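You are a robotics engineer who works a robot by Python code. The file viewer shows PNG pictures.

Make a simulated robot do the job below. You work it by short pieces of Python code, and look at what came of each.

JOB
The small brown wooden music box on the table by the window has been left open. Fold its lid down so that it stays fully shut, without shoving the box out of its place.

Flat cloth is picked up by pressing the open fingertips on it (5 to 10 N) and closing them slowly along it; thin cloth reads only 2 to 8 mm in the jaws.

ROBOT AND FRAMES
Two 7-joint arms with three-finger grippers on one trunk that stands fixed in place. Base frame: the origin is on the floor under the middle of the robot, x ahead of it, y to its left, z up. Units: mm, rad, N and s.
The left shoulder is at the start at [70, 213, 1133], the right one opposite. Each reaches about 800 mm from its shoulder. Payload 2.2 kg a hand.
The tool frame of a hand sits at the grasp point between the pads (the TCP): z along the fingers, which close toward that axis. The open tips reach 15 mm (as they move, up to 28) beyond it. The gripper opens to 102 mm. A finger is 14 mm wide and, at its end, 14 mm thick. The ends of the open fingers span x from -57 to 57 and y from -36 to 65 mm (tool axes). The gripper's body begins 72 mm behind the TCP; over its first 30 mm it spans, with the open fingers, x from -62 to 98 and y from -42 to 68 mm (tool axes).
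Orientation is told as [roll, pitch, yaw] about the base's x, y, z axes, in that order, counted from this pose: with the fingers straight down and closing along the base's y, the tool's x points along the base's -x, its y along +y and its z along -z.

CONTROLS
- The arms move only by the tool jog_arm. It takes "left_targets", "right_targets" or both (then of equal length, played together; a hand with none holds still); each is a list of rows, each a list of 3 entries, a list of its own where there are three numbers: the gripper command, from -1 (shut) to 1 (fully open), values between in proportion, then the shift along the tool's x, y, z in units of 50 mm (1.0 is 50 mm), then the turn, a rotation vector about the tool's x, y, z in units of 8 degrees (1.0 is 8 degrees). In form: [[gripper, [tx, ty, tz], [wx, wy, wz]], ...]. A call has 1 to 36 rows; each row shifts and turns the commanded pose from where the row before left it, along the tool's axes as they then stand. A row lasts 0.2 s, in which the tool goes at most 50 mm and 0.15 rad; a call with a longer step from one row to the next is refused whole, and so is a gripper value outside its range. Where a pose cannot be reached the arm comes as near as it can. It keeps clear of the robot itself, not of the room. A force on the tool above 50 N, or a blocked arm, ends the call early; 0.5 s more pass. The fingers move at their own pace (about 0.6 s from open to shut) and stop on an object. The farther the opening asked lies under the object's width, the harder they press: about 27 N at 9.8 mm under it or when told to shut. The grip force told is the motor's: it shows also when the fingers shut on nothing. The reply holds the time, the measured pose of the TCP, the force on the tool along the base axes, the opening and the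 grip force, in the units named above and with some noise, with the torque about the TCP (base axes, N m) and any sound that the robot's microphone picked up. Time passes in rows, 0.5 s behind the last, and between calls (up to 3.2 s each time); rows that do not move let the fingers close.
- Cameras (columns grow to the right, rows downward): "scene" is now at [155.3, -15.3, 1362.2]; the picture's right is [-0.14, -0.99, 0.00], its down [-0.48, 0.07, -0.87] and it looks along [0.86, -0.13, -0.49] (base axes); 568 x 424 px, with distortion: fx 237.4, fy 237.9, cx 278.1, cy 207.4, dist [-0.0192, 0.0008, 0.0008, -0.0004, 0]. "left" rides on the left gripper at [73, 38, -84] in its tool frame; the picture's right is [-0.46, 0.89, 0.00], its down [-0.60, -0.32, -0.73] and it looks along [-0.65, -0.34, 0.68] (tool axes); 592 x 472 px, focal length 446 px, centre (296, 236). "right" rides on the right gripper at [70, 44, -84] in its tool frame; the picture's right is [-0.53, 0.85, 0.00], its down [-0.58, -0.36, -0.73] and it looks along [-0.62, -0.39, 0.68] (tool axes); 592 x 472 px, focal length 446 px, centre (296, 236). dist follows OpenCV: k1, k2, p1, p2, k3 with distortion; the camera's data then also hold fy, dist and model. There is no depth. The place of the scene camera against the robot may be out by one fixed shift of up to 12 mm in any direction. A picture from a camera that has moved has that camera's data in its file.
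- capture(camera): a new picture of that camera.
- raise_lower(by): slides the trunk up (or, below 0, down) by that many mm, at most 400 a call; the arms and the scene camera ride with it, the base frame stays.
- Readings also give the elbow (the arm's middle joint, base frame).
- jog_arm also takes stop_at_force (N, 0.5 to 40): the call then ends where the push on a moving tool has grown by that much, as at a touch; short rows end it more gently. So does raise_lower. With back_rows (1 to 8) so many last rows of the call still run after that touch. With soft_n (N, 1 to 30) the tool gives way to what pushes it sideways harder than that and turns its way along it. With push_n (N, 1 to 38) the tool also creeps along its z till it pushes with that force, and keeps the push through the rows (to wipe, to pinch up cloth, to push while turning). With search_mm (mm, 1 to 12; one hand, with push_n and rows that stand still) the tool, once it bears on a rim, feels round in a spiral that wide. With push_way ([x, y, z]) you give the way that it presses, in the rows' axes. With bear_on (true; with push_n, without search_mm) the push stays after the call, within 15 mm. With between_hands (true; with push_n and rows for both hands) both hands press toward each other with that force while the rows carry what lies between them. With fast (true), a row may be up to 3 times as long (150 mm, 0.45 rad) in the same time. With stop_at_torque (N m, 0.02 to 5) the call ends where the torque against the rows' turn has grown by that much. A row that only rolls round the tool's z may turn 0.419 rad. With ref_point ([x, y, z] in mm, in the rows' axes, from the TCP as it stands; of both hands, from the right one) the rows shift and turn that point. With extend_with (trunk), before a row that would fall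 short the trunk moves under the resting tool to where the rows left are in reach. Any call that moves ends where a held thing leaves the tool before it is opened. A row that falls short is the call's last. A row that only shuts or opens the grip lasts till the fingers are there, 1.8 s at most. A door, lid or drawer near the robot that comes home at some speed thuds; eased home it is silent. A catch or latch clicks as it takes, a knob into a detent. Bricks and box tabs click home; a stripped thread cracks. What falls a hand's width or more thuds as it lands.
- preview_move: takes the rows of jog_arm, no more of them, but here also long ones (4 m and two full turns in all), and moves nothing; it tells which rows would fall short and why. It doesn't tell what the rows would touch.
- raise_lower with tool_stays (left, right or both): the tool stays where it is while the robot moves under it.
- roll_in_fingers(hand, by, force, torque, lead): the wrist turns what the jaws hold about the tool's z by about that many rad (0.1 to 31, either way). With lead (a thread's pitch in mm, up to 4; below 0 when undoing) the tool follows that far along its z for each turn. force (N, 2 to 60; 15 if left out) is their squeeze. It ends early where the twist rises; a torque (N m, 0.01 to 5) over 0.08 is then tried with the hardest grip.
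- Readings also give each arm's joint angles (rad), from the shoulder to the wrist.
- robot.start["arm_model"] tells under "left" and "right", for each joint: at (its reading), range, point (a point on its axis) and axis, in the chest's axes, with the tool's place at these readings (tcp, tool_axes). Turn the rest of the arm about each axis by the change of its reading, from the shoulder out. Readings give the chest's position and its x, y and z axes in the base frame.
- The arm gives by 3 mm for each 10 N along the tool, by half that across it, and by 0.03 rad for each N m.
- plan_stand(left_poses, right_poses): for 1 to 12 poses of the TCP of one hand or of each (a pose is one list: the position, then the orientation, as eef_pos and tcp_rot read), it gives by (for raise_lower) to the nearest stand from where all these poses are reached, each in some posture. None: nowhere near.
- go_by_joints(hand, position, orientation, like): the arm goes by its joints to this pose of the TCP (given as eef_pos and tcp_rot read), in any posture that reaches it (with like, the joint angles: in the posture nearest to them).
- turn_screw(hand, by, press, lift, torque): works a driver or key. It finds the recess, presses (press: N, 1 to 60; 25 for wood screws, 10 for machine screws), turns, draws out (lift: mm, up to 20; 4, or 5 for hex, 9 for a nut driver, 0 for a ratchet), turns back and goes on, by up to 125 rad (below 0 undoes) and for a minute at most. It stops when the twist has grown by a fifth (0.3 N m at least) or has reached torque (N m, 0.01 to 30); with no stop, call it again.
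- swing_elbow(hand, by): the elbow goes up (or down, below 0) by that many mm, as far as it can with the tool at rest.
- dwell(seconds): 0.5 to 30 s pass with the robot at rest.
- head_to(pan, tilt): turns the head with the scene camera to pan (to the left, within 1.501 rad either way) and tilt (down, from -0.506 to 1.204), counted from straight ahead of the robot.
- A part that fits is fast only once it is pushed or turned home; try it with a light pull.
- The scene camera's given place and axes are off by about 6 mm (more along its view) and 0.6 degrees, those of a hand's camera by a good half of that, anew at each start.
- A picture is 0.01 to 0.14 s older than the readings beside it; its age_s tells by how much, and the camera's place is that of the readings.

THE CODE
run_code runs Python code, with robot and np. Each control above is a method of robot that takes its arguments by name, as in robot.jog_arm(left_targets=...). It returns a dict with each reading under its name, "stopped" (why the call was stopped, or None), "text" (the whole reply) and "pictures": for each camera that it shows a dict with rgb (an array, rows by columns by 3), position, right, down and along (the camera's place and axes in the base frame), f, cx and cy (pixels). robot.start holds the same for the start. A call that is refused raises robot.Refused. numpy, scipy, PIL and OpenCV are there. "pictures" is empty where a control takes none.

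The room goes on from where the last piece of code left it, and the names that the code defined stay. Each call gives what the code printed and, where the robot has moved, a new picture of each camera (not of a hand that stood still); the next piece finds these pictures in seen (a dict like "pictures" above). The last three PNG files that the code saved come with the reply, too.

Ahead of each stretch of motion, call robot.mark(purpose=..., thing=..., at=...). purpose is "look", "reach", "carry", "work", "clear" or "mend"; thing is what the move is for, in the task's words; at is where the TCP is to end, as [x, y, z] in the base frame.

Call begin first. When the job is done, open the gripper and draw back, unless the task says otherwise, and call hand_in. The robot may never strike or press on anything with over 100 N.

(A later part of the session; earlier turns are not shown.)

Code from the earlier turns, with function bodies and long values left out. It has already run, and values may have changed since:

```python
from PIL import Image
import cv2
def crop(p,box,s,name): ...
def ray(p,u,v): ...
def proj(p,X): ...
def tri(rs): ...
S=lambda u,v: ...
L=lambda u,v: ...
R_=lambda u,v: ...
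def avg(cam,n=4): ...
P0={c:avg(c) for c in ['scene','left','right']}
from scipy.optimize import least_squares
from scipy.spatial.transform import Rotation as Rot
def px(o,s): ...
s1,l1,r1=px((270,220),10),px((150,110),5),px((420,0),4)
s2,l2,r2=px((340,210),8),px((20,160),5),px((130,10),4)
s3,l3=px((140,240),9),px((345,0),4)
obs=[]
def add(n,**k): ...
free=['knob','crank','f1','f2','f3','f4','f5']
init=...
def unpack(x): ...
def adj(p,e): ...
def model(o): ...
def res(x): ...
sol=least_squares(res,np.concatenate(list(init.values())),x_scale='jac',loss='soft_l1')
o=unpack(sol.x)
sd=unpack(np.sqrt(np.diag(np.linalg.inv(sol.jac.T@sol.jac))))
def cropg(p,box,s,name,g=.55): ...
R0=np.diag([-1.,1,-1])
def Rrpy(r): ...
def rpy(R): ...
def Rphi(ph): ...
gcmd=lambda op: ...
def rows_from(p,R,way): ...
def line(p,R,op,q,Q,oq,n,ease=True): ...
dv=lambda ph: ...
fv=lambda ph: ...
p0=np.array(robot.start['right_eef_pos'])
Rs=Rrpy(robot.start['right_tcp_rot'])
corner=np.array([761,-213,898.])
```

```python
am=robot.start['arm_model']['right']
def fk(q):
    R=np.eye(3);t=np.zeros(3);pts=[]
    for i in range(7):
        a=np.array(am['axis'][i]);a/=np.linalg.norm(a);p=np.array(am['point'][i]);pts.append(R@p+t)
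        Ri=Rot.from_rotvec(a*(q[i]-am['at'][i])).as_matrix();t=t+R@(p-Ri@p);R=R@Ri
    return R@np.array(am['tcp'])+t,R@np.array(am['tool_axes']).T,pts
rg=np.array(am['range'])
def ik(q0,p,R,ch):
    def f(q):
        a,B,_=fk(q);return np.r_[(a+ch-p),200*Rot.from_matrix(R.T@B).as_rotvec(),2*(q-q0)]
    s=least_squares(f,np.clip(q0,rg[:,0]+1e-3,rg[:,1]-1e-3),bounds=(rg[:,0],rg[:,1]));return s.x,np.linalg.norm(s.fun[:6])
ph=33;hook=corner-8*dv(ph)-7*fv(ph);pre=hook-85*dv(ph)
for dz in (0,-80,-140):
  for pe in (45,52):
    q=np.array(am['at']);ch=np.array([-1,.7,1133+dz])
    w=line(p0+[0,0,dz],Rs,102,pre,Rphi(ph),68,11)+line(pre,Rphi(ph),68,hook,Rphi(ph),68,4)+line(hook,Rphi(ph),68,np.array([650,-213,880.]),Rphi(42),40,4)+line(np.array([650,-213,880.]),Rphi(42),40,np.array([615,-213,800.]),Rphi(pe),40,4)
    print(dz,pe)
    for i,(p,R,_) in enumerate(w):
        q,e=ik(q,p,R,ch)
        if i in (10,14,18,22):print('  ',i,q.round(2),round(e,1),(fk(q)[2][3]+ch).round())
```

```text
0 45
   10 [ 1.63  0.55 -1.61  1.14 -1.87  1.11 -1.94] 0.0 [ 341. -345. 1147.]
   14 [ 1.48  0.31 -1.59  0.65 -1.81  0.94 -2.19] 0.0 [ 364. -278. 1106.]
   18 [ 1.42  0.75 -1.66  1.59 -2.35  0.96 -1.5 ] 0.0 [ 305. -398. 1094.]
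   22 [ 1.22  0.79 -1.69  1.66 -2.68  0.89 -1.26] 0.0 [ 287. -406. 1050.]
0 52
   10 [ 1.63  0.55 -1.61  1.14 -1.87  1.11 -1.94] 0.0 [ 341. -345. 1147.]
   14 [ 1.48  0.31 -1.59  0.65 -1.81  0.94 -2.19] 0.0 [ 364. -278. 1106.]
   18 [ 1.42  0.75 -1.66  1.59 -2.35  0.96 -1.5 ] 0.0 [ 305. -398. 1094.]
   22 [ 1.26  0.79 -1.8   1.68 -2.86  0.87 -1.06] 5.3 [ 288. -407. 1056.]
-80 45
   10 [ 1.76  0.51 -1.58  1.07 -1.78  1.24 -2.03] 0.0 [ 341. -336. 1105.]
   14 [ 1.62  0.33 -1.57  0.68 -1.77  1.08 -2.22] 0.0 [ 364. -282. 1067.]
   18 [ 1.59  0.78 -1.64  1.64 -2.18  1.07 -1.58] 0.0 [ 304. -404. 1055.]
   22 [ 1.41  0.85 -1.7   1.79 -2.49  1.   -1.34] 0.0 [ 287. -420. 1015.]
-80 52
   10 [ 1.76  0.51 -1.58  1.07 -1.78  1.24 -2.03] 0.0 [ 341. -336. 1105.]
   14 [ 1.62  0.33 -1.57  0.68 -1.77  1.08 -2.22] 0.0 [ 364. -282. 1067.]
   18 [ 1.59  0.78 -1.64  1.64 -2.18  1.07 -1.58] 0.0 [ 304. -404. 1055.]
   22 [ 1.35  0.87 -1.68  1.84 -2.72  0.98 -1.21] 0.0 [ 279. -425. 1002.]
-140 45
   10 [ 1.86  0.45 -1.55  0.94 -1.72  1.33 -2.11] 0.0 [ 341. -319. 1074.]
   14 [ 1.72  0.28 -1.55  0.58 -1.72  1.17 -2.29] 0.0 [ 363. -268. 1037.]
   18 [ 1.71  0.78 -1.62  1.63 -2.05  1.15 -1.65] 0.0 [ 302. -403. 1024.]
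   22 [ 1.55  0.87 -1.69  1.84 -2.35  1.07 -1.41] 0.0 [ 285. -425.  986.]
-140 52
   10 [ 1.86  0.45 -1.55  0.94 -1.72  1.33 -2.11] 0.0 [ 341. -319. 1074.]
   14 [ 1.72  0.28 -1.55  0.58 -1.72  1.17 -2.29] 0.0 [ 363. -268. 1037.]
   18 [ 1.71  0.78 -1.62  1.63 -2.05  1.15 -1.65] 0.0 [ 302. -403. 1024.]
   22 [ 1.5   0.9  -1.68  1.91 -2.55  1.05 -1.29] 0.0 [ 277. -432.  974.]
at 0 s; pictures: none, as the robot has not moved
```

```python
ph=31;hook=corner-8*dv(ph)-7*fv(ph);pre=hook-80*dv(ph)
w1=line(p0,Rs,102,pre,Rphi(ph),68,11)
w=w1+line(pre,Rphi(ph),68,hook,Rphi(ph),68,4)+line(hook,Rphi(ph),68,np.array([650,-213,880.]),Rphi(40),40,4)+line(np.array([650,-213,880.]),Rphi(40),40,np.array([612,-213,795.]),Rphi(45),40,4)
t=robot.preview_move(right_targets=rows_from(p0,Rs,w))['text'];print(t)
if 'would fall short' not in t:
    robot.mark(purpose='reach',thing='lid of the music box',at=[float(v) for v in hook])
    r=robot.jog_arm(right_targets=rows_from(p0,Rs,w1));print(r['text'])
```

```text
every row is in reach
time: 3.0
left_eef_pos: [412.0, 23.3, 1155.3]
left_tcp_rot: [-0.001, -0.001, 0.0]
left_contact_force: [-0.4, -0.5, 0.4]
left_moment: [0.02, -0.04, 0.0]
left_opening: 100.1
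left_grasp_force: 0.2
left_joint angles: [1.995, 0.288, -1.33, 1.541, -1.148, 1.92, -1.763]
left_elbow: [340.8, 272.5, 1260.7]
right_eef_pos: [708.7, -212.4, 967.7]
right_tcp_rot: [0.293, -0.464, -0.596]
right_contact_force: [0.9, 0.0, 0.6]
right_moment: [-0.01, -0.02, 0.02]
right_opening: 64.9
right_grasp_force: 0.0
right_joint angles: [1.621, 0.506, -1.604, 1.065, -1.836, 1.129, -1.991]
right_elbow: [346.6, -334.3, 1146.1]
right joints allow a turn about the tool's z of: [5.061, -0.873]
trunk travel left (down, up): [-670.0, 270.0]
chest position: [-0.5, -0.6, 1133.7]
chest axes: [[1.0, 0.0, 0.0002], [0.0, 1.0, 0.0001], [-0.0002, -0.0001, 1.0]]
head pan, tilt: [-0.145, 0.508]
at 3 s; pictures: scene, right
```

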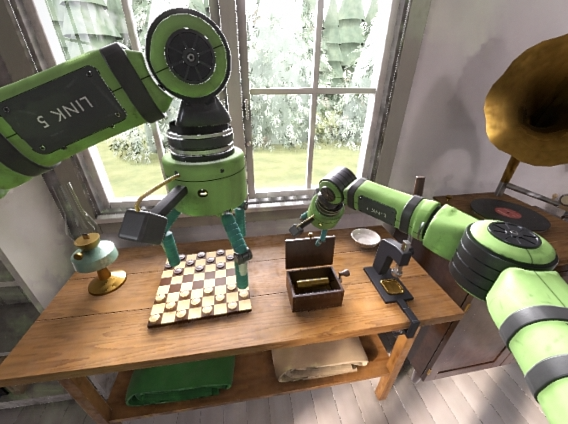

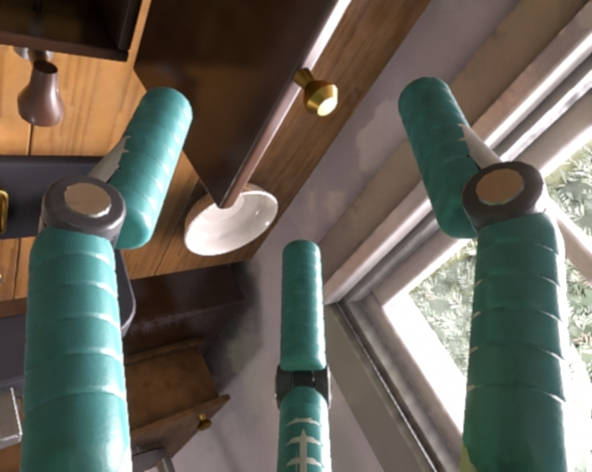

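```python
P1=avg('right');print({k:v for k,v in P1.items() if k!='rgb'})
cropg(P1,(0,0,200,150),6,'a.png');cropg(P1,(180,0,380,270),4,'b.png',.7)
m=model(o)
for n in ['BRt','LBR','LTR','knob','crank','f4','t2']:print(n,proj(adj(P1,o['right']),m[n]))
```

```text
{'position': array([ 632.7, -137.8, 1022.4]), 'right': array([0.758, 0.465, 0.457]), 'down': array([-0.106, -0.604,  0.79 ]), 'along': array([ 0.643, -0.648, -0.408]), 'f': 446.1, 'cx': 296.0, 'cy': 236.0, 'age_s': 0.026}
BRt [132.699  60.845]
LBR [139.454  67.212]
LTR [224.867 204.81 ]
knob [326.36   98.447]
crank [ 45.473 105.786]
f4 [234.862 221.802]
t2 [254.475 255.198]
at 3 s; pictures: a.png, b.png
```

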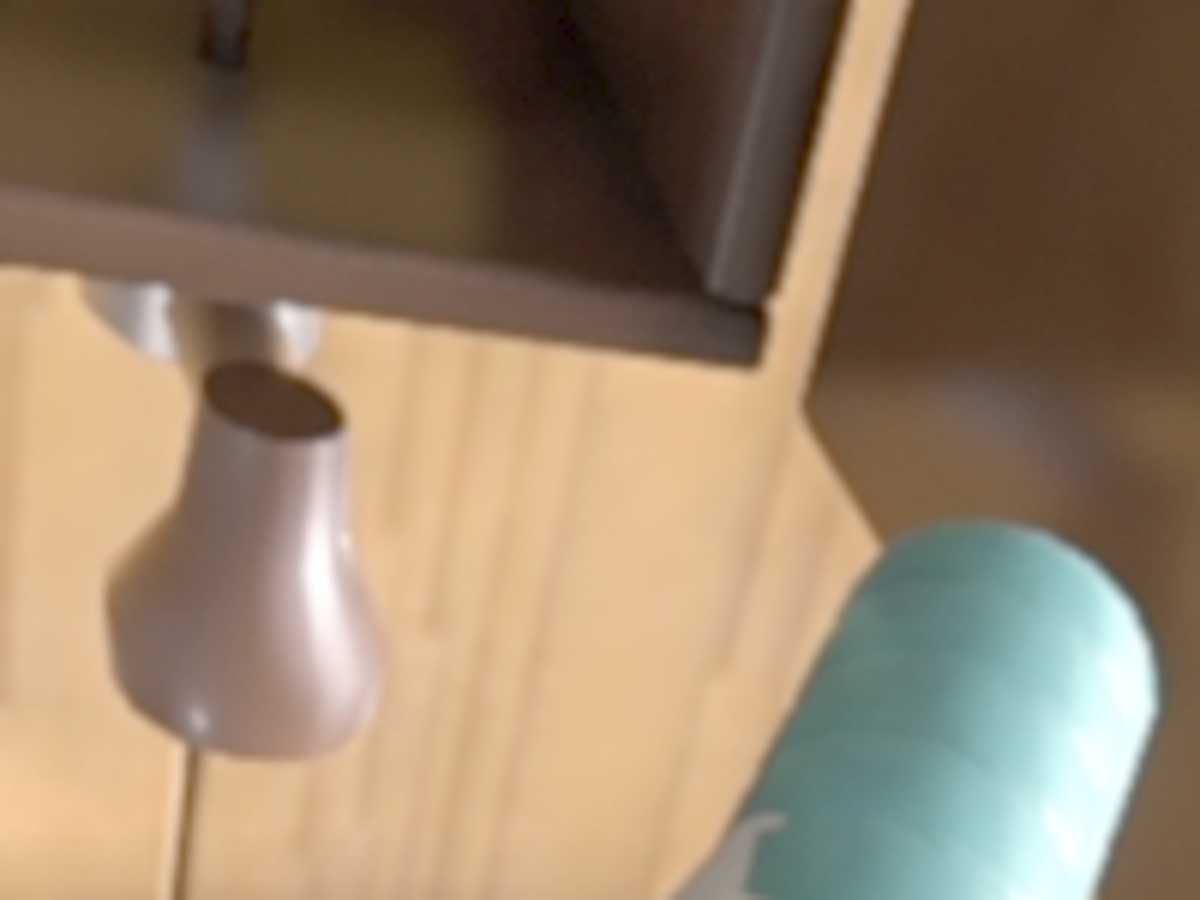

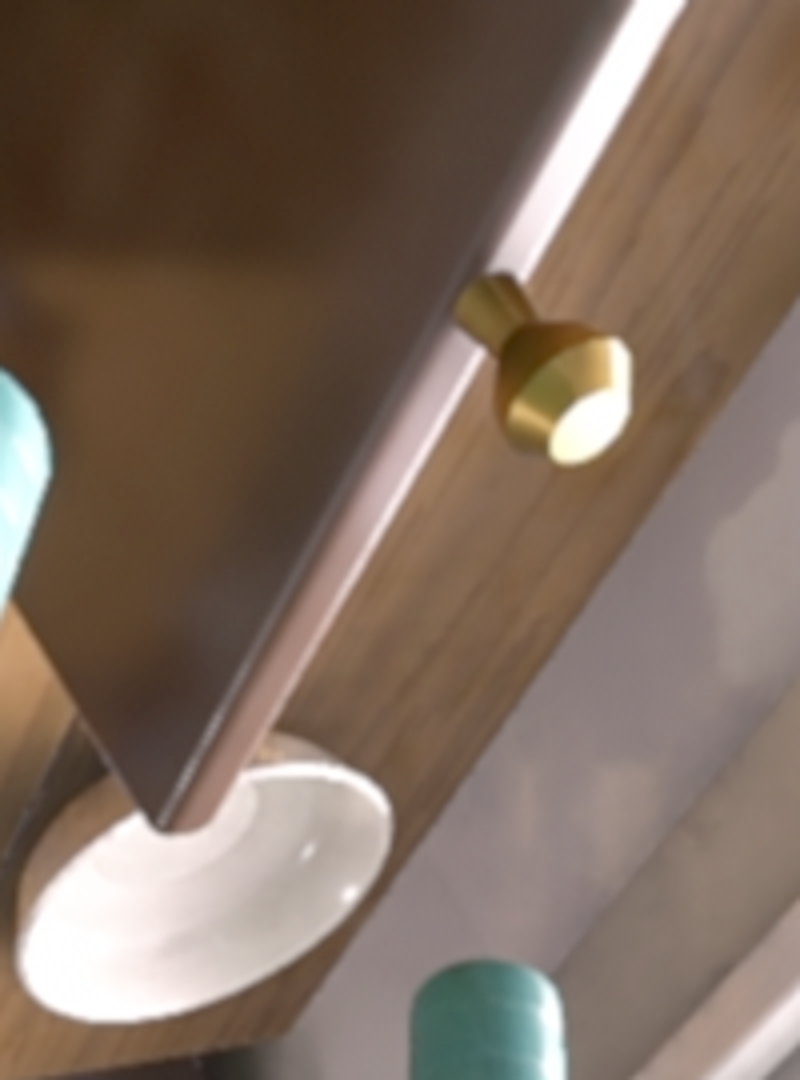

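```python
a1,b1=px((0,0),6),px((180,0),4)
obs=[x for x in obs if not (x[1]=='left' and x[0] in('LTL','LBL'))]
add('LTL',l=(309.3,279.8));add('LBL',l=(304.2,214.5))
for n,uv in {'BRt':a1(762,370),'LBR':a1(802,405),'LTR':b1(163,835),'knob':b1(567,392),'crank':a1(245,650),'f4':b1(205,893),'t2':b1(287,1035)}.items(): obs.append((n,'right',P1,np.array(uv)))
sol=least_squares(res,sol.x,x_scale='jac',loss='soft_l1')
o=unpack(sol.x);sd=unpack(np.sqrt(np.diag(np.linalg.inv(sol.jac.T@sol.jac))))
for k in ['scene','left','right','box','lid','knob','crank','t']:print(k,o[k],sd[k])
for i,(n,c,p,uv) in enumerate(obs):
    if np.abs(sol.fun[2*i:2*i+2]).max()>1.5: print(n,c,sol.fun[2*i:2*i+2]*.5)
C1=adj(P1,o['right'])
def on_y(p,uv,y):
    a,d=ray(p,*uv);return a+d*(y-a[1])/d[1]
yk=o['knob'][1]
for n,uv in {'knob base':(488,305),'knob end':(590,428),'knob wide':(570,392)}.items():print(n,on_y(C1,b1(*uv),yk))
yr=o['box'][1]-o['box'][3]/2
print('lid corners',on_y(C1,b1(160,833),yr),on_y(C1,b1(208,830),yr))
print('knob dia',145/4/446*np.linalg.norm(o['knob']-C1['position']))
pc=np.array(r['right_eef_pos']);Rc=Rrpy(r['right_tcp_rot'])
im=cv2.resize(P1['rgb'],None,fx=2,fy=2,interpolation=cv2.INTER_CUBIC)
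rr=r['right_opening']/2+7
for a in (90,210,330):
    for z,col in ((0,(255,255,0)),(18,(0,0,255)),(25,(255,0,0))):
        for t in np.linspace(0,2*np.pi,40):
            q=pc+Rc@np.array([rr*np.cos(np.radians(a))+7*np.cos(t),rr*np.sin(np.radians(a))+7*np.sin(t),z])
            u=(proj(C1,q)+.5)*2;cv2.circle(im,(int(u[0]),int(u[1])),1,col,-1)
Image.fromarray(im).save('a.png')
```

```text
scene [ 3.338  3.601  7.838 -0.002  0.003  0.001] [2.932 3.027 2.417 0.003 0.003 0.003]
left [ 1.015  1.293  0.172 -0.005  0.002  0.   ] [1.708 1.881 1.672 0.002 0.002 0.002]
right [-0.804 -1.075 -0.831  0.001  0.002 -0.001] [1.426 1.601 1.58  0.002 0.002 0.002]
box [ 736.614 -211.896    0.001  159.355  108.218  786.707  719.434] [1.426 1.444 0.004 0.925 0.756 2.975 3.396]
lid [  2.509   4.93   12.482 114.31 ] [0.509 0.709 0.603 0.914]
knob [ 749.172 -207.446  919.226] [5.92  3.808 5.508]
crank [ 693.285 -325.917  792.163] [1.206 1.554 2.879]
t [ 543.664 -660.467 1040.781 -660.273] [1.377 2.716 2.101 2.843]
FLt left [ 1.025 -0.627]
FLb left [0.811 0.328]
FRb right [-0.823  0.367]
LTL scene [ 1.299 -0.185]
LTR right [1.295 0.003]
crank right [-0.029  0.858]
f1 scene [0.767 0.394]
LTL left [-1.379  1.122]
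LBL left [-1.033  0.233]
t2 right [-0.001 -1.029]
knob base [ 746.881 -207.446  907.283]
knob end [ 748.737 -207.446  924.146]
knob wide [ 749.586 -207.446  919.133]
lid corners [ 748.965 -291.573  900.904] [ 756.034 -291.573  900.995]
knob dia 13.897347919376072
at 3 s; pictures: a.png
```

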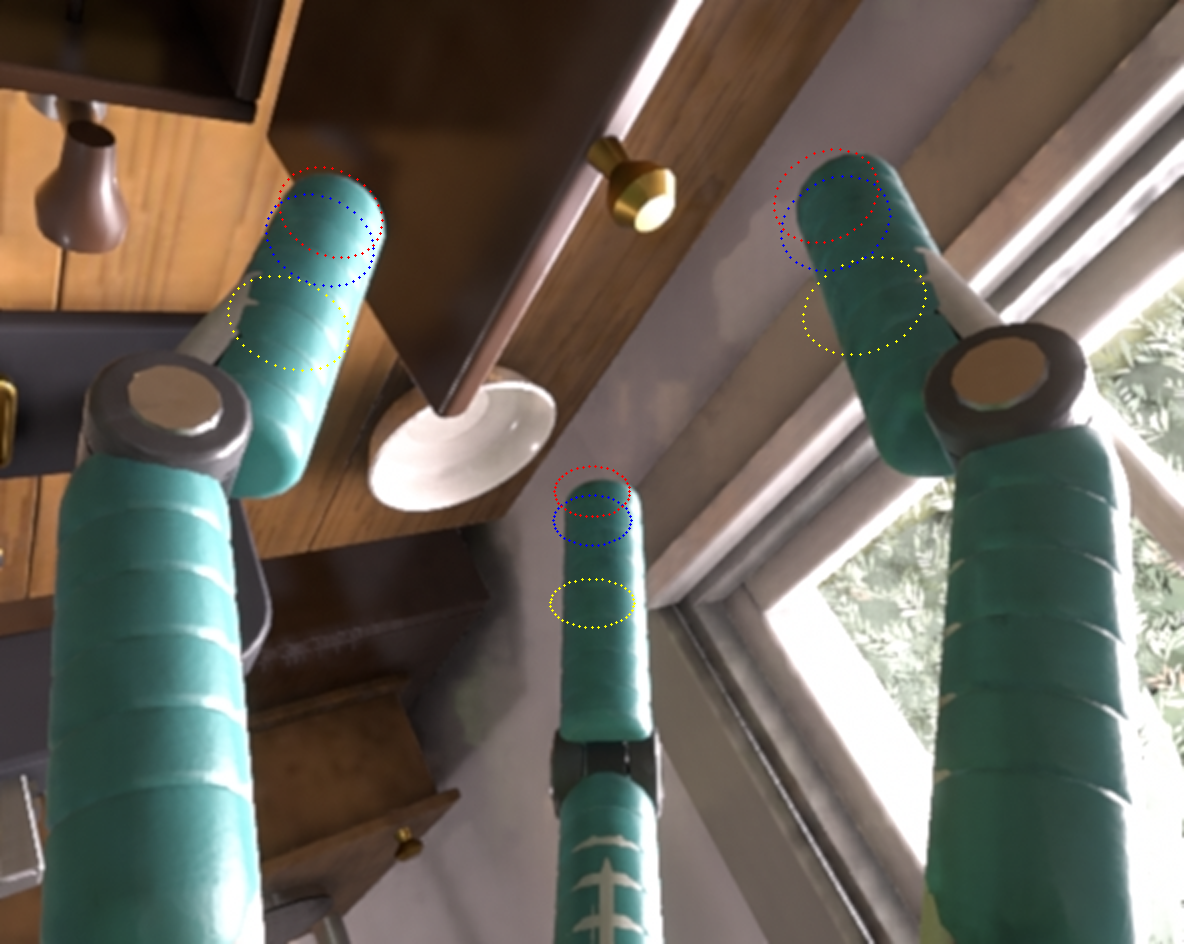

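```python
fing=[(210,(603,520)),(210,(606,720)),(330,(331,222)),(330,(292,355)),(90,(850,205)),(90,(882,305))]
def res2(x):
    rr=x[-1];x=x[:-1];o=unpack(x);r_=list(res(x));C=adj(P1,o['right'])
    for a,uv in fing:
        A,B=[proj(C,pc+Rc@np.array([rr*np.cos(np.radians(a)),rr*np.sin(np.radians(a)),z])) for z in (20,-20)]
        t=(B-A)/np.linalg.norm(B-A);e=np.array(uv)/2-.5-A;r_.append((t[0]*e[1]-t[1]*e[0])/1.5)
    r_.append((o['knob'][1]-o['box'][1])/.5);r_.append((rr-39.5)/1)
    return np.array(r_)
sol2=least_squares(res2,np.r_[sol.x,39.5],x_scale='jac',loss='soft_l1');o=unpack(sol2.x[:-1])
for k in ['right','box','lid','knob']:print(k,o[k])
print(sol2.x[-1],sol2.fun[-8:])
C1=adj(P1,o['right']);yk=o['box'][1]
for n,uv in {'knob base':(488,305),'knob end':(590,428),'knob wide':(570,392)}.items():print(n,on_y(C1,b1(*uv),yk))
yr=o['box'][1]-o['box'][3]/2
print('lid corners',on_y(C1,b1(160,833),yr),on_y(C1,b1(208,830),yr))
im=cv2.resize(P1['rgb'],None,fx=2,fy=2,interpolation=cv2.INTER_CUBIC);rr=sol2.x[-1]
for a in (90,210,330):
    for z,col in ((0,(255,255,0)),(22,(255,0,0))):
        for t in np.linspace(0,2*np.pi,40):
            q=pc+Rc@np.array([rr*np.cos(np.radians(a))+7*np.cos(t),rr*np.sin(np.radians(a))+7*np.sin(t),z])
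            u=(proj(C1,q)+.5)*2;cv2.circle(im,(int(u[0]),int(u[1])),1,col,-1)
Image.fromarray(im).save('a.png')
```

```text
right [-2.682 -1.537  0.233  0.002  0.002 -0.001]
box [ 736.054 -213.071    0.002  159.798  108.324  784.208  716.625]
lid [  2.528   4.951  12.586 114.659]
knob [ 755.836 -212.971  910.967]
39.86956189403773 [-0.092 -0.351  1.98  -0.975 -1.008  0.69   0.201  0.37 ]
knob base [ 753.572 -213.071  898.061]
knob end [ 755.545 -213.071  916.028]
knob wide [ 756.452 -213.071  910.685]
lid corners [ 748.528 -292.97   898.754] [ 755.617 -292.97   898.833]
at 3 s; pictures: a.png
```

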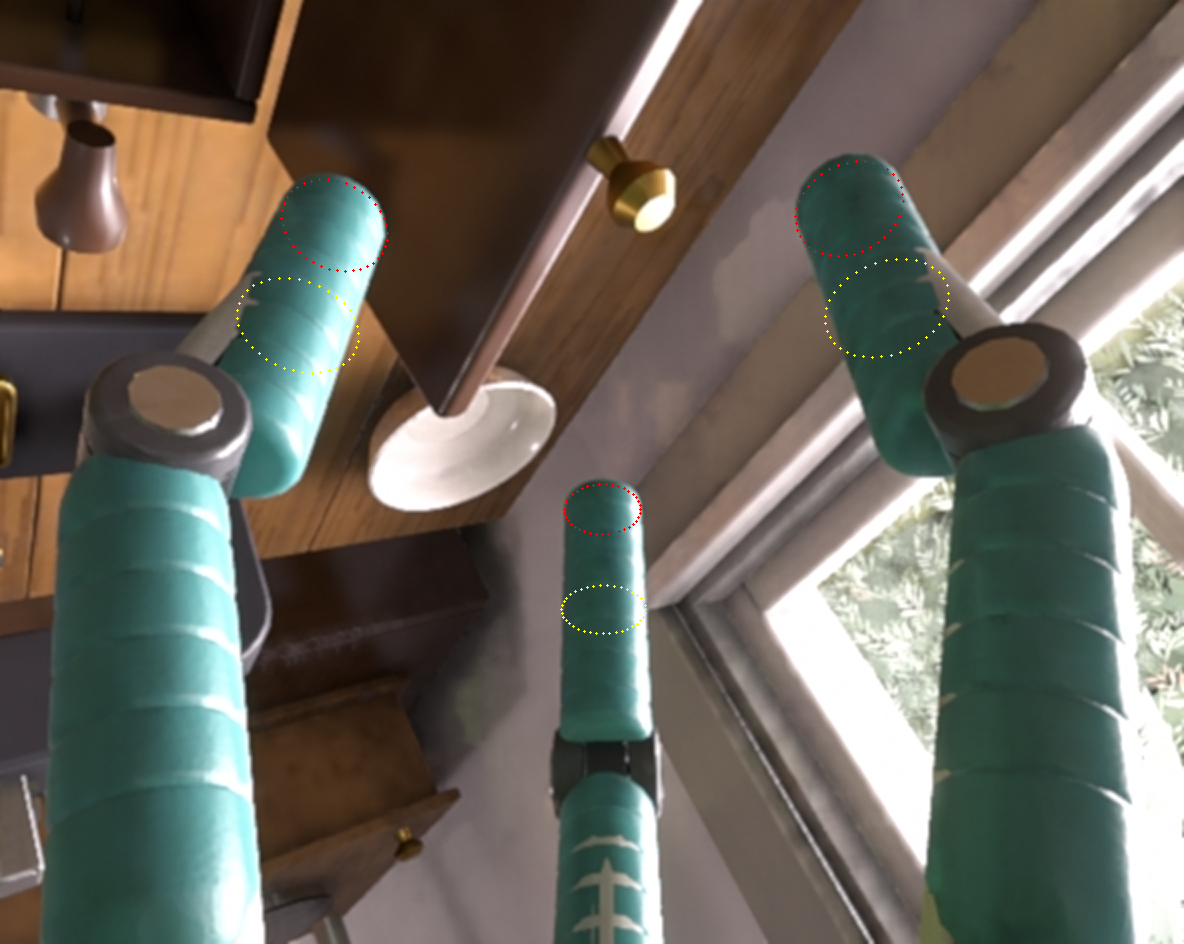

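```python
H=np.array([739.4,-213.,785.8])
uv_=lambda th:np.array([-np.cos(np.radians(th)),0,np.sin(np.radians(th))])
nv_=lambda th:np.array([np.sin(np.radians(th)),0,np.cos(np.radians(th))])
reach=lambda op:np.interp(op,[20,40,50,65,100],[28,27.3,26.3,24,15])
def pose(th,op,gap=0.,H=H):
    ph=np.interp(th,[0,95.2],[45,31]);al=th-90+ph;d,f=dv(ph),fv(ph)
    C=H+113*uv_(th)+6.5*nv_(th)
    if al>=0:F=C+(7+gap)*f+10*d
    else:F=C-np.interp(al,[-45,0],[8,10])*uv_(th)+(7+gap+abs(np.sin(np.radians(2*al))))*nv_(th)
    return F-(op/2+7)/2*f-(reach(op)-7)*d,Rphi(ph),op+2.2
def fingers(p,R,op):
    op-=2.2;d=R[:,2];f=np.array([-d[2],0,d[0]]);r_=op/2+7;t=p+(reach(op)-7)*d
    return [(t+r_/2*f,t+r_/2*f-35*d),(t-r_*f,t-r_*f-35*d)]
im=np.full((900,1200,3),255,np.uint8)
T=lambda p:(int((p[0]-540)*4),int((975-p[2])*4))
cv2.rectangle(im,T([627.7,0,784.2]),T([736,0,717]),(120,70,30),2)
for th,op,g in [(95.2,54,6),(75,42,0),(55,40,0),(35,40,0),(17,40,0),(0,40,0)]:
    q=[H+a*uv_(th)+b*nv_(th) for a,b in((3.4,-1),(113,-1),(113,6.5),(3.4,6.5))];col=tuple(int(c) for c in np.random.RandomState(int(th)).randint(0,200,3))
    cv2.polylines(im,[np.array([T(a) for a in q])],True,col,2);cv2.circle(im,T(H+125.5*uv_(th)+3*nv_(th)),28,col,2)
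    for a,b in fingers(*pose(th,op,g)):
        ov=im.copy();cv2.line(ov,T(a),T(b),col,56);im=cv2.addWeighted(ov,.35,im,.65,0)
    print(th,pose(th,op,g)[0])
Image.fromarray(im).save('a.png')
hk=pose(95.2,54,6)
w2=line(pc,Rc,68,*hk,6)
w3=[pose(th,np.interp(th,[75,95],[40,50])) for th in np.arange(92,-3,-6.)]
print(robot.preview_move(right_targets=rows_from(pc,Rc,w2+w3+[pose(-2,40)]))['text'])
```

```text
95.2 [ 748.212 -213.     903.132]
75 [ 704.983 -213.     901.097]
55 [ 668.527 -213.     886.424]
35 [ 639.136 -213.     863.669]
17 [ 620.139 -213.     835.903]
0 [ 610.5   -213.     805.108]
every row is in reach
at 3 s; pictures: scene, a.png
```

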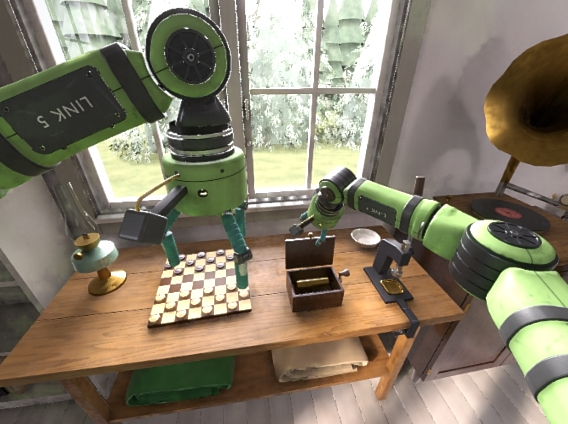

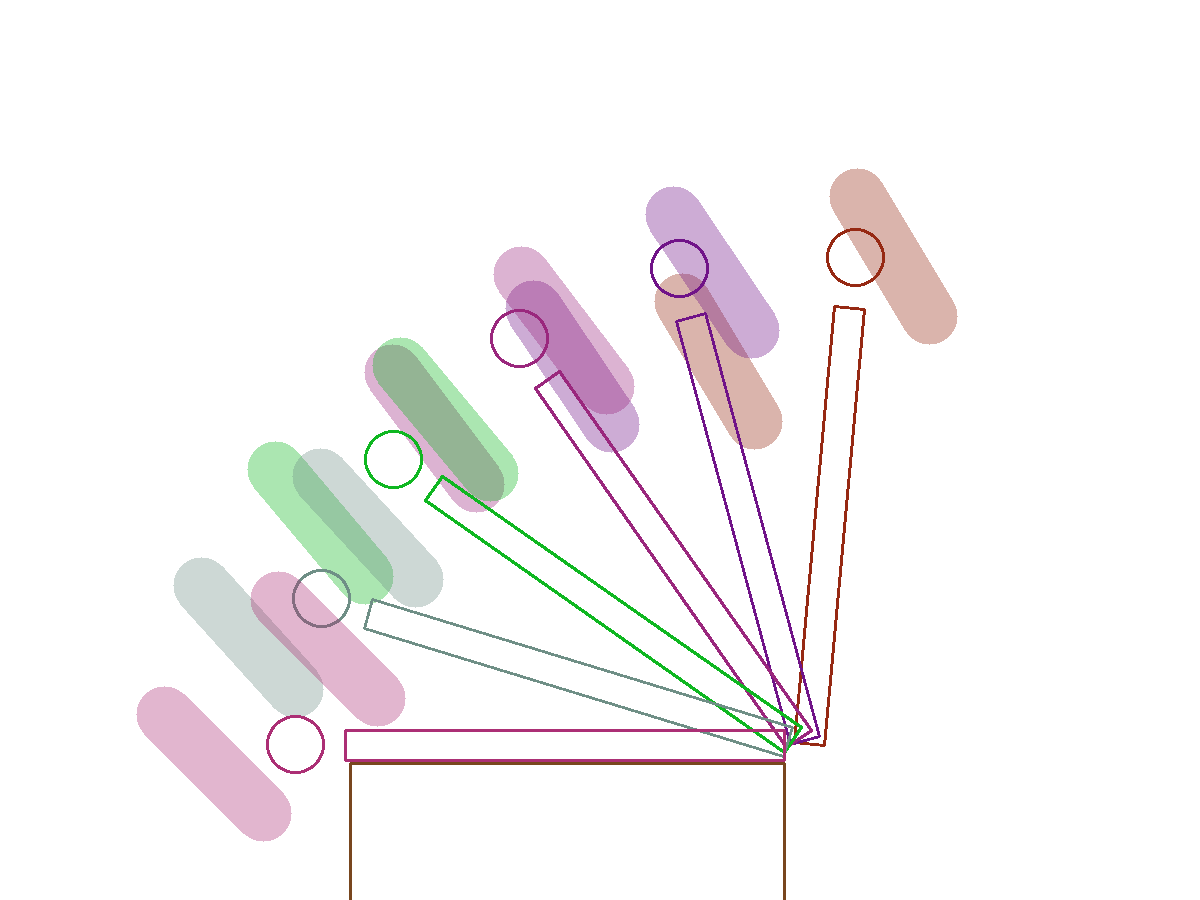

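```python
def show(r):
    for k in ['stopped','right_eef_pos','right_tcp_rot','right_contact_force','right_moment','right_opening','right_grasp_force','right_joint angles']:print(k,r.get(k))
    print([l for l in r['text'].split('\n') if not l.startswith(('left','right','chest','head','trunk'))])
cur=lambda r:(np.array(r['right_eef_pos']),Rrpy(r['right_tcp_rot']))
robot.mark(purpose='reach',thing='lid of the music box',at=[float(v) for v in hk[0]])
r=robot.jog_arm(right_targets=rows_from(pc,Rc,w2));show(r);print(hk[0],rpy(hk[1]))
```

```text
stopped None
right_eef_pos [749.5, -212.7, 905.0]
right_tcp_rot [0.293, -0.459, -0.592]
right_contact_force [0.4, -0.3, 0.7]
right_moment [0.01, 0.01, 0.0]
right_opening 53.5
right_grasp_force 0.0
right_joint angles [1.492, 0.286, -1.576, 0.599, -1.778, 0.984, -2.239]
['time: 4.5']
[ 748.212 -213.     903.132] [ 0.292 -0.462 -0.593]
at 5 s; pictures: scene, right
```

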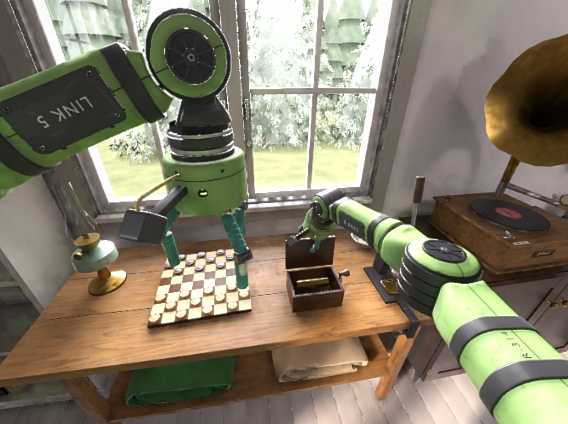

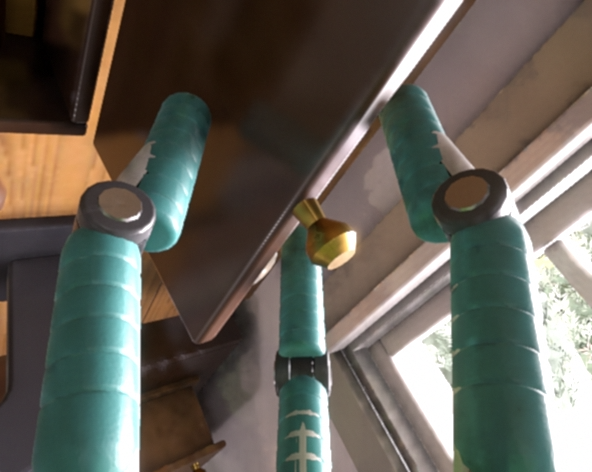

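```python
P2=avg('right')
def toolpose(p):
    q=P0['right'];M0=np.array([q['right'],q['down'],q['along']]).T;M=np.array([p['right'],p['down'],p['along']]).T
    R=M@M0.T@Rs;return p['position']-R@np.array([70,44,-84.3]),R
print(toolpose(P0['right'])[0],toolpose(P1)[0],toolpose(P2)[0])
cropg(P2,(40,80,380,360),4,'a.png',.7)
m=model(o)
for n in ['BRt','LBR','LTR','knob']:print(n,(proj(adj(P2,o['right']),m[n])+.5-[40,80])*4)
```

```text
[ 438.155 -368.371 1112.893] [ 709.363 -210.871  970.184] [ 748.467 -210.751  904.273]
BRt [192.541 231.116]
LBR [225.903 260.988]
LTR [ 637.406 1059.648]
knob [1177.999  661.835]
at 5 s; pictures: a.png
```

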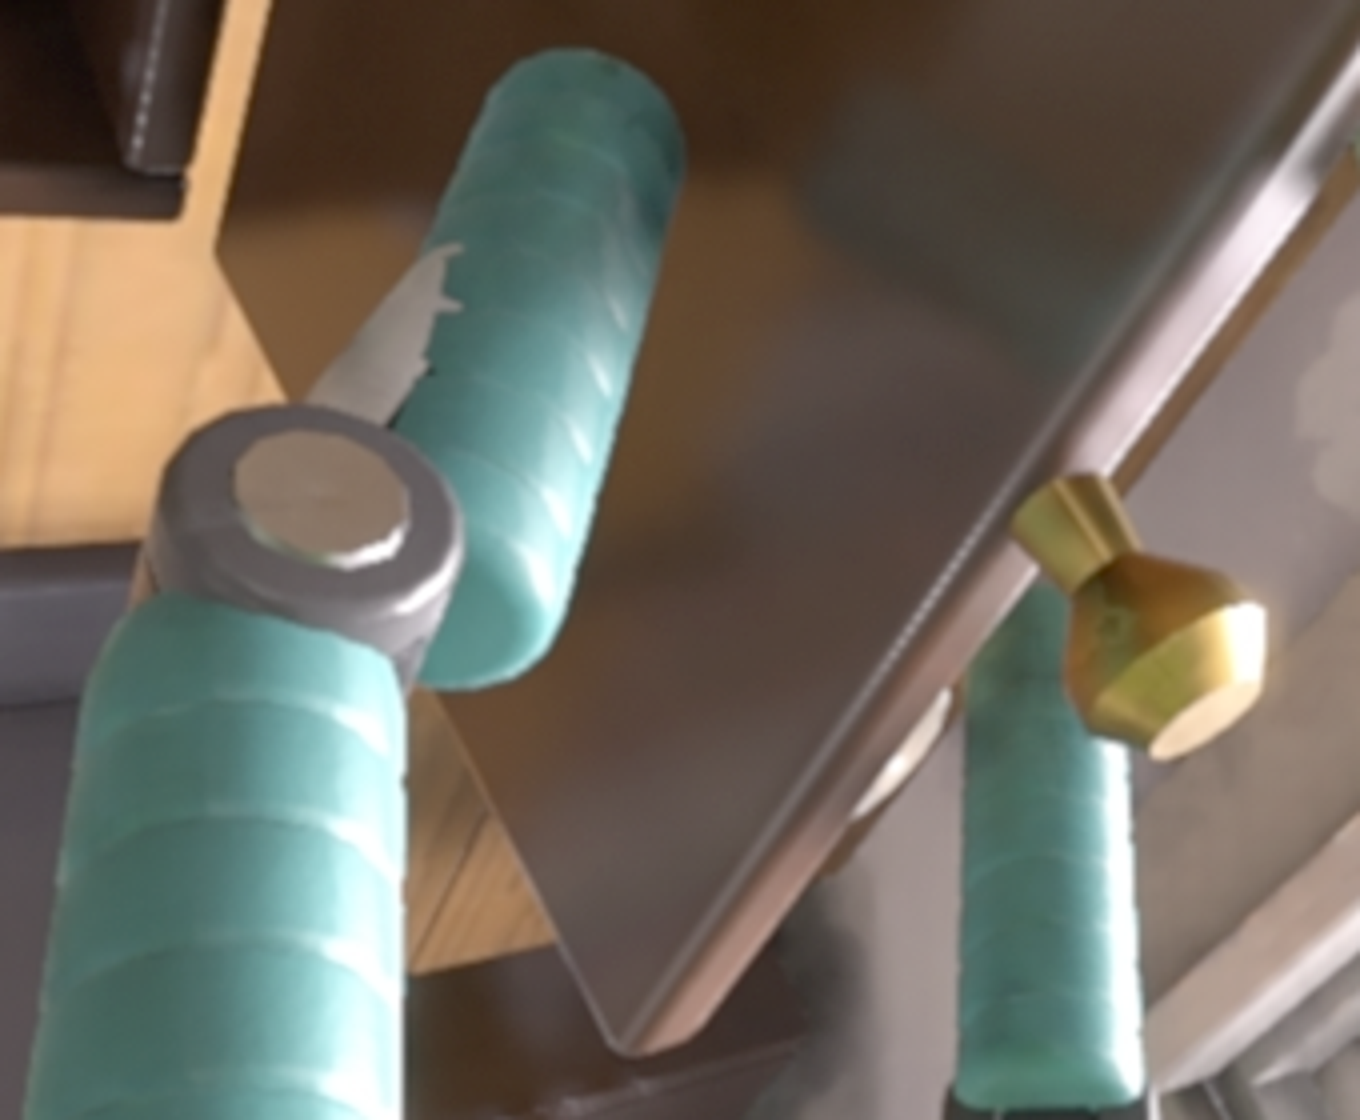

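```python
a2=px((40,80),4)
for n,uv in {'BRt':a2(181,221),'LBR':a2(214,252),'LTR':a2(620,1062),'knob':a2(1170,660)}.items(): obs.append((n,'right',P2,np.array(uv)))
sol2=least_squares(res2,sol2.x,x_scale='jac',loss='soft_l1');o=unpack(sol2.x[:-1])
for k in ['right','box','lid','knob']:print(k,o[k])
C2=adj(P2,o['right']);yk=o['knob'][1];yr=o['box'][1]-o['box'][3]/2
for n,uv in {'knob base':(1062,505),'knob end':(1190,722)}.items():print(n,on_y(C2,a2(*uv),yk))
print('lid corners',on_y(C2,a2(620,1062),yr),on_y(C2,a2(695,1047),yr))
print(sol2.fun[2*len(obs)-22:2*len(obs)]*.5)
```

```text
right [-2.325 -0.032 -0.224  0.005 -0.001 -0.005]
box [ 734.303 -213.728    0.003  159.888  108.032  784.364  716.611]
lid [  2.669   4.88   12.277 115.258]
knob [ 755.043 -213.508  911.724]
knob base [ 753.691 -213.508  897.832]
knob end [ 753.48  -213.508  916.669]
lid corners [ 746.745 -293.671  899.647] [ 754.729 -293.671  900.227]
[-0.772 -0.411 -0.476 -0.389 -2.515 -0.15  -0.245  0.237 -0.165 -0.374  0.19   0.34  -0.078 -0.399  0.965  1.28   1.262  0.913  0.187 -0.189  0.129
 -0.055]
at 5 s; pictures: none, as the robot has not moved
```

```python
H=np.array([738.2,-213.3,785.8]);S0=seen['scene']
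w=[pose(th,op,0,H) for th,op in [(95,49),(91,44),(87,40),(82,40),(77,40)]]
robot.mark(purpose='work',thing='lid of the music box',at=[float(v) for v in pose(0,40,0,H)[0]])
r=robot.jog_arm(right_targets=rows_from(*cur(r),w),stop_at_force=4);show(r);print(w[-1][0]);last=w[-1]
```

```text
stopped None
right_eef_pos [708.0, -214.1, 902.8]
right_tcp_rot [0.316, -0.503, -0.606]
right_contact_force [0.9, 0.1, 0.4]
right_moment [0.02, 0.01, 0.0]
right_opening 39.7
right_grasp_force 0.0
right_joint angles [1.51, 0.527, -1.653, 1.107, -1.95, 0.977, -1.897]
['time: 6.7']
[ 707.993 -213.3    902.333]
at 7 s; pictures: scene, right
```

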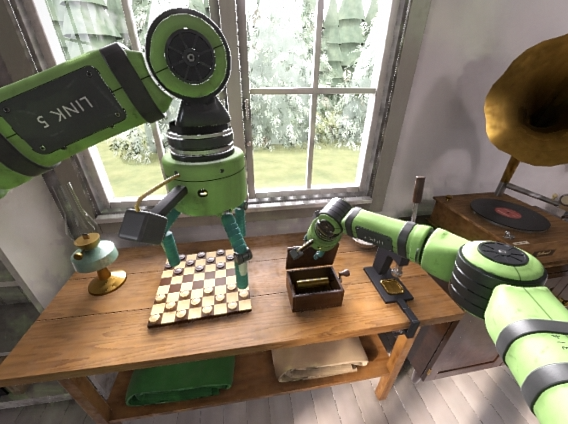

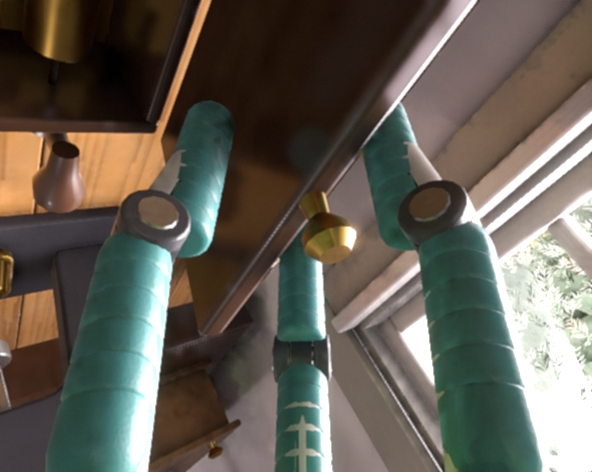

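```python
def overlay(p,ths,name):
    C=adj(p,o['right']);im=cv2.resize((255*(p['rgb']/255.)**.65).astype(np.uint8),None,fx=2,fy=2,interpolation=cv2.INTER_CUBIC);m=model(o)
    U=lambda X:tuple(int(v) for v in (proj(C,X)+.5)*2)
    for a,b in [('BRt','FRt'),('BRt','BLt'),('FRt','FLt'),('FRt','FRb')]:
        for t in np.linspace(0,1 if b[1]=='R' else .75,30):cv2.circle(im,U(m[a]+(m[b]-m[a])*t),1,(0,255,0),-1)
    for th in ths:
        for n in(-1,6.5):
            for y in np.linspace(-80,40,40):cv2.circle(im,U(H+114*uv_(th)+n*nv_(th)+[0,y,0]),1,(255,0,0),-1)
        cv2.circle(im,U(H+126.5*uv_(th)+3*nv_(th)),4,(0,0,255),-1)
    Image.fromarray(im).save(name)
overlay(avg('right',2),[77],'a.png')
Image.fromarray(np.hstack([cv2.resize(p['rgb'][220:320,270:370],None,fx=6,fy=6,interpolation=cv2.INTER_CUBIC) for p in (P0['scene'],seen['scene'])])).save('b.png')
```

```text
at 7 s; pictures: a.png, b.png
```

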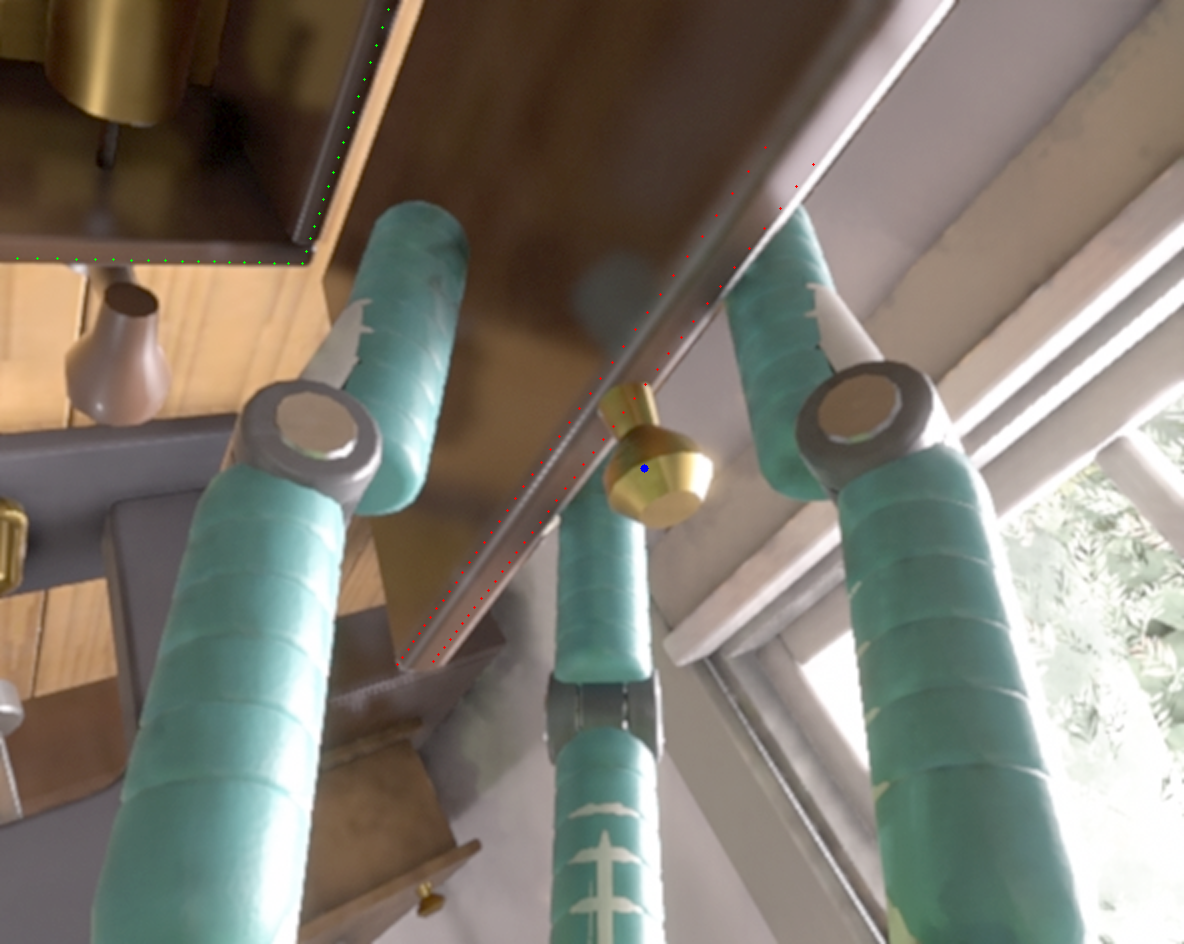

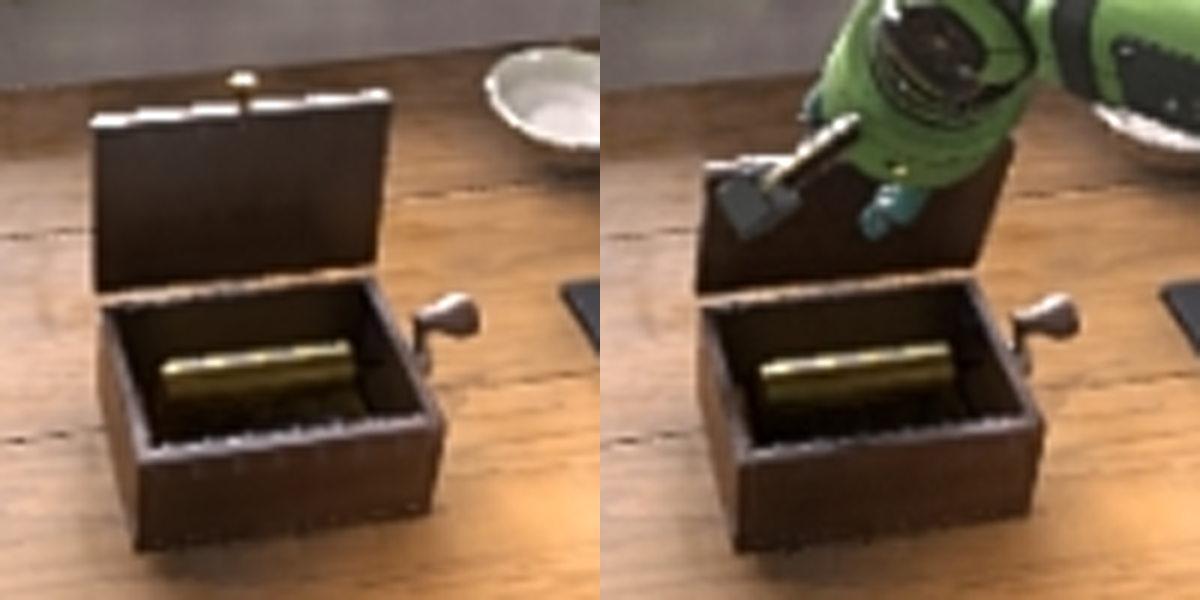

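```python
w=[pose(th,40,0,H) for th in [74,69,63,57,51,45,39,33,27,22,17,13,11]]
r=robot.jog_arm(right_targets=rows_from(last[0],last[1],w));show(r);print(w[-1][0]);last=w[-1]
overlay(avg('right',2),[11],'a.png')
```

```text
stopped None
right_eef_pos [613.9, -216.0, 825.1]
right_tcp_rot [0.432, -0.635, -0.668]
right_contact_force [0.5, -0.4, -0.5]
right_moment [-0.04, 0.05, -0.02]
right_opening 39.7
right_grasp_force 0.2
right_joint angles [1.339, 0.805, -1.754, 1.702, -2.562, 0.922, -1.288]
['time: 9.6']
[ 614.54  -213.3    825.418]
at 10 s; pictures: scene, right, a.png
```

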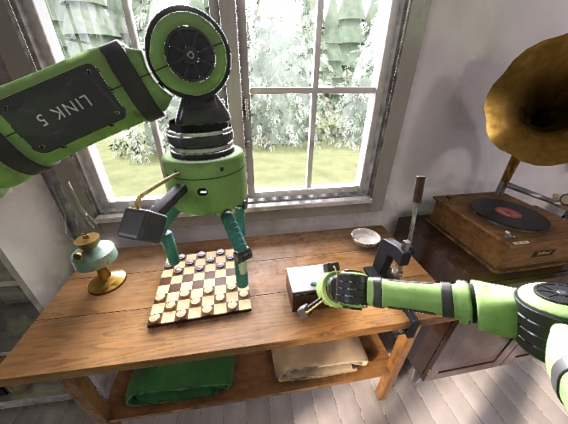

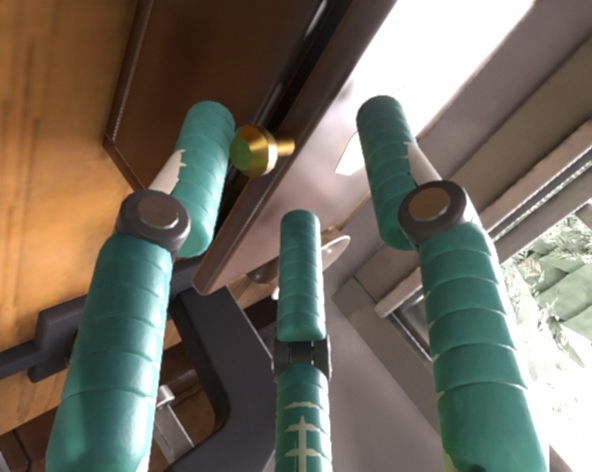

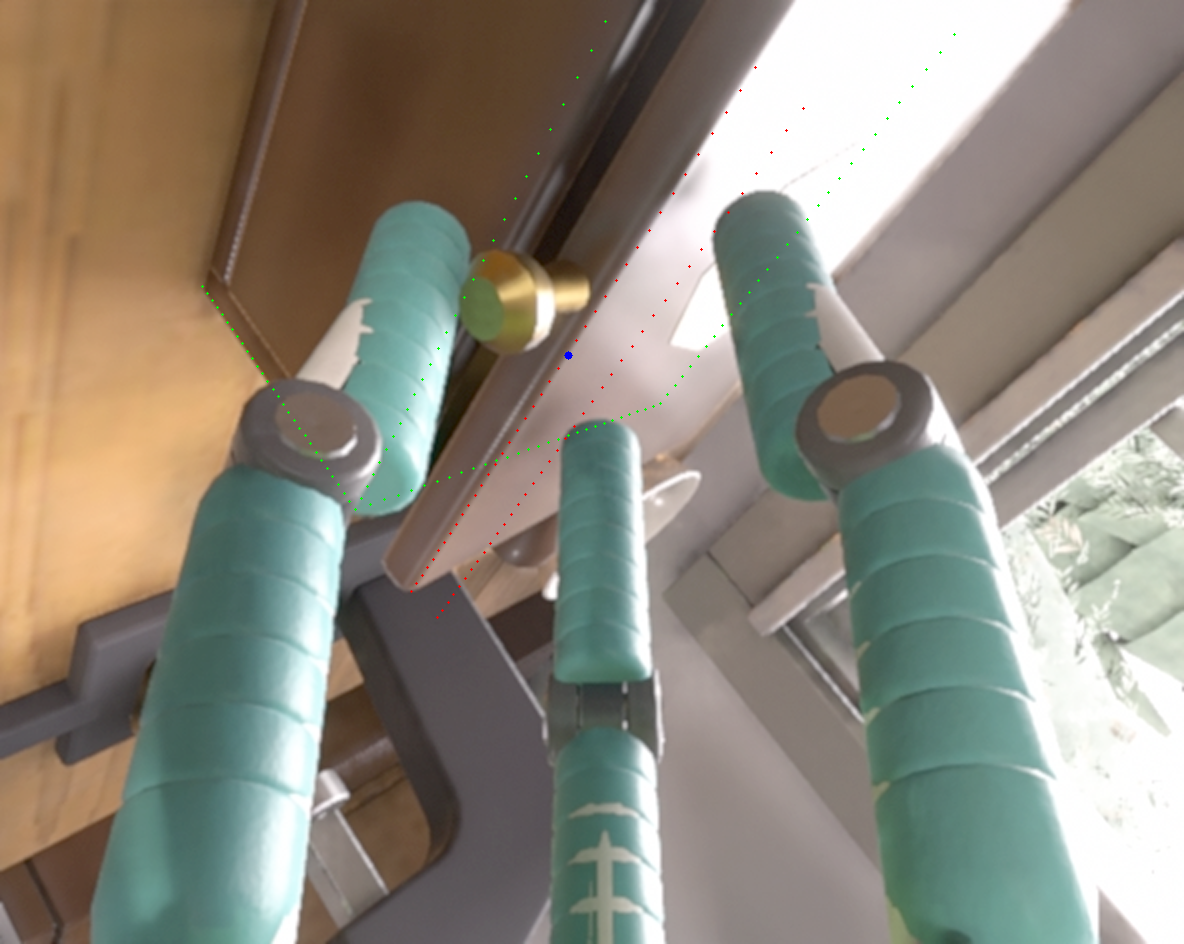

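```python
w=[pose(th,40,0,H) for th in [9,7,5.2,3.7,2.5,1.6,.9,.3,-.3,-.9,-1.5,-2.1,-2.7,-3.3]]
r=robot.jog_arm(right_targets=rows_from(last[0],last[1],w),stop_at_force=3);show(r)
overlay(avg('right',2),[0],'a.png')
```

```text
stopped stopped in row 6 (right hand): the force on the tool changed by as much as was asked; the commanded pose now lies on the row's line, as far along as the tool got
right_eef_pos [611.8, -214.3, 814.4]
right_tcp_rot [0.458, -0.655, -0.682]
right_contact_force [-0.1, -0.5, -0.1]
right_moment [0.01, 0.02, -0.04]
right_opening 39.7
right_grasp_force 0.2
right_joint angles [1.3, 0.805, -1.751, 1.71, -2.642, 0.911, -1.236]
['time: 11.2', 'heard: thud', "stopped in row 6 (right hand): the force on the tool changed by as much as was asked; the commanded pose now lies on the row's line, as far along as the tool got"]
at 11 s; pictures: scene, right, a.png
```

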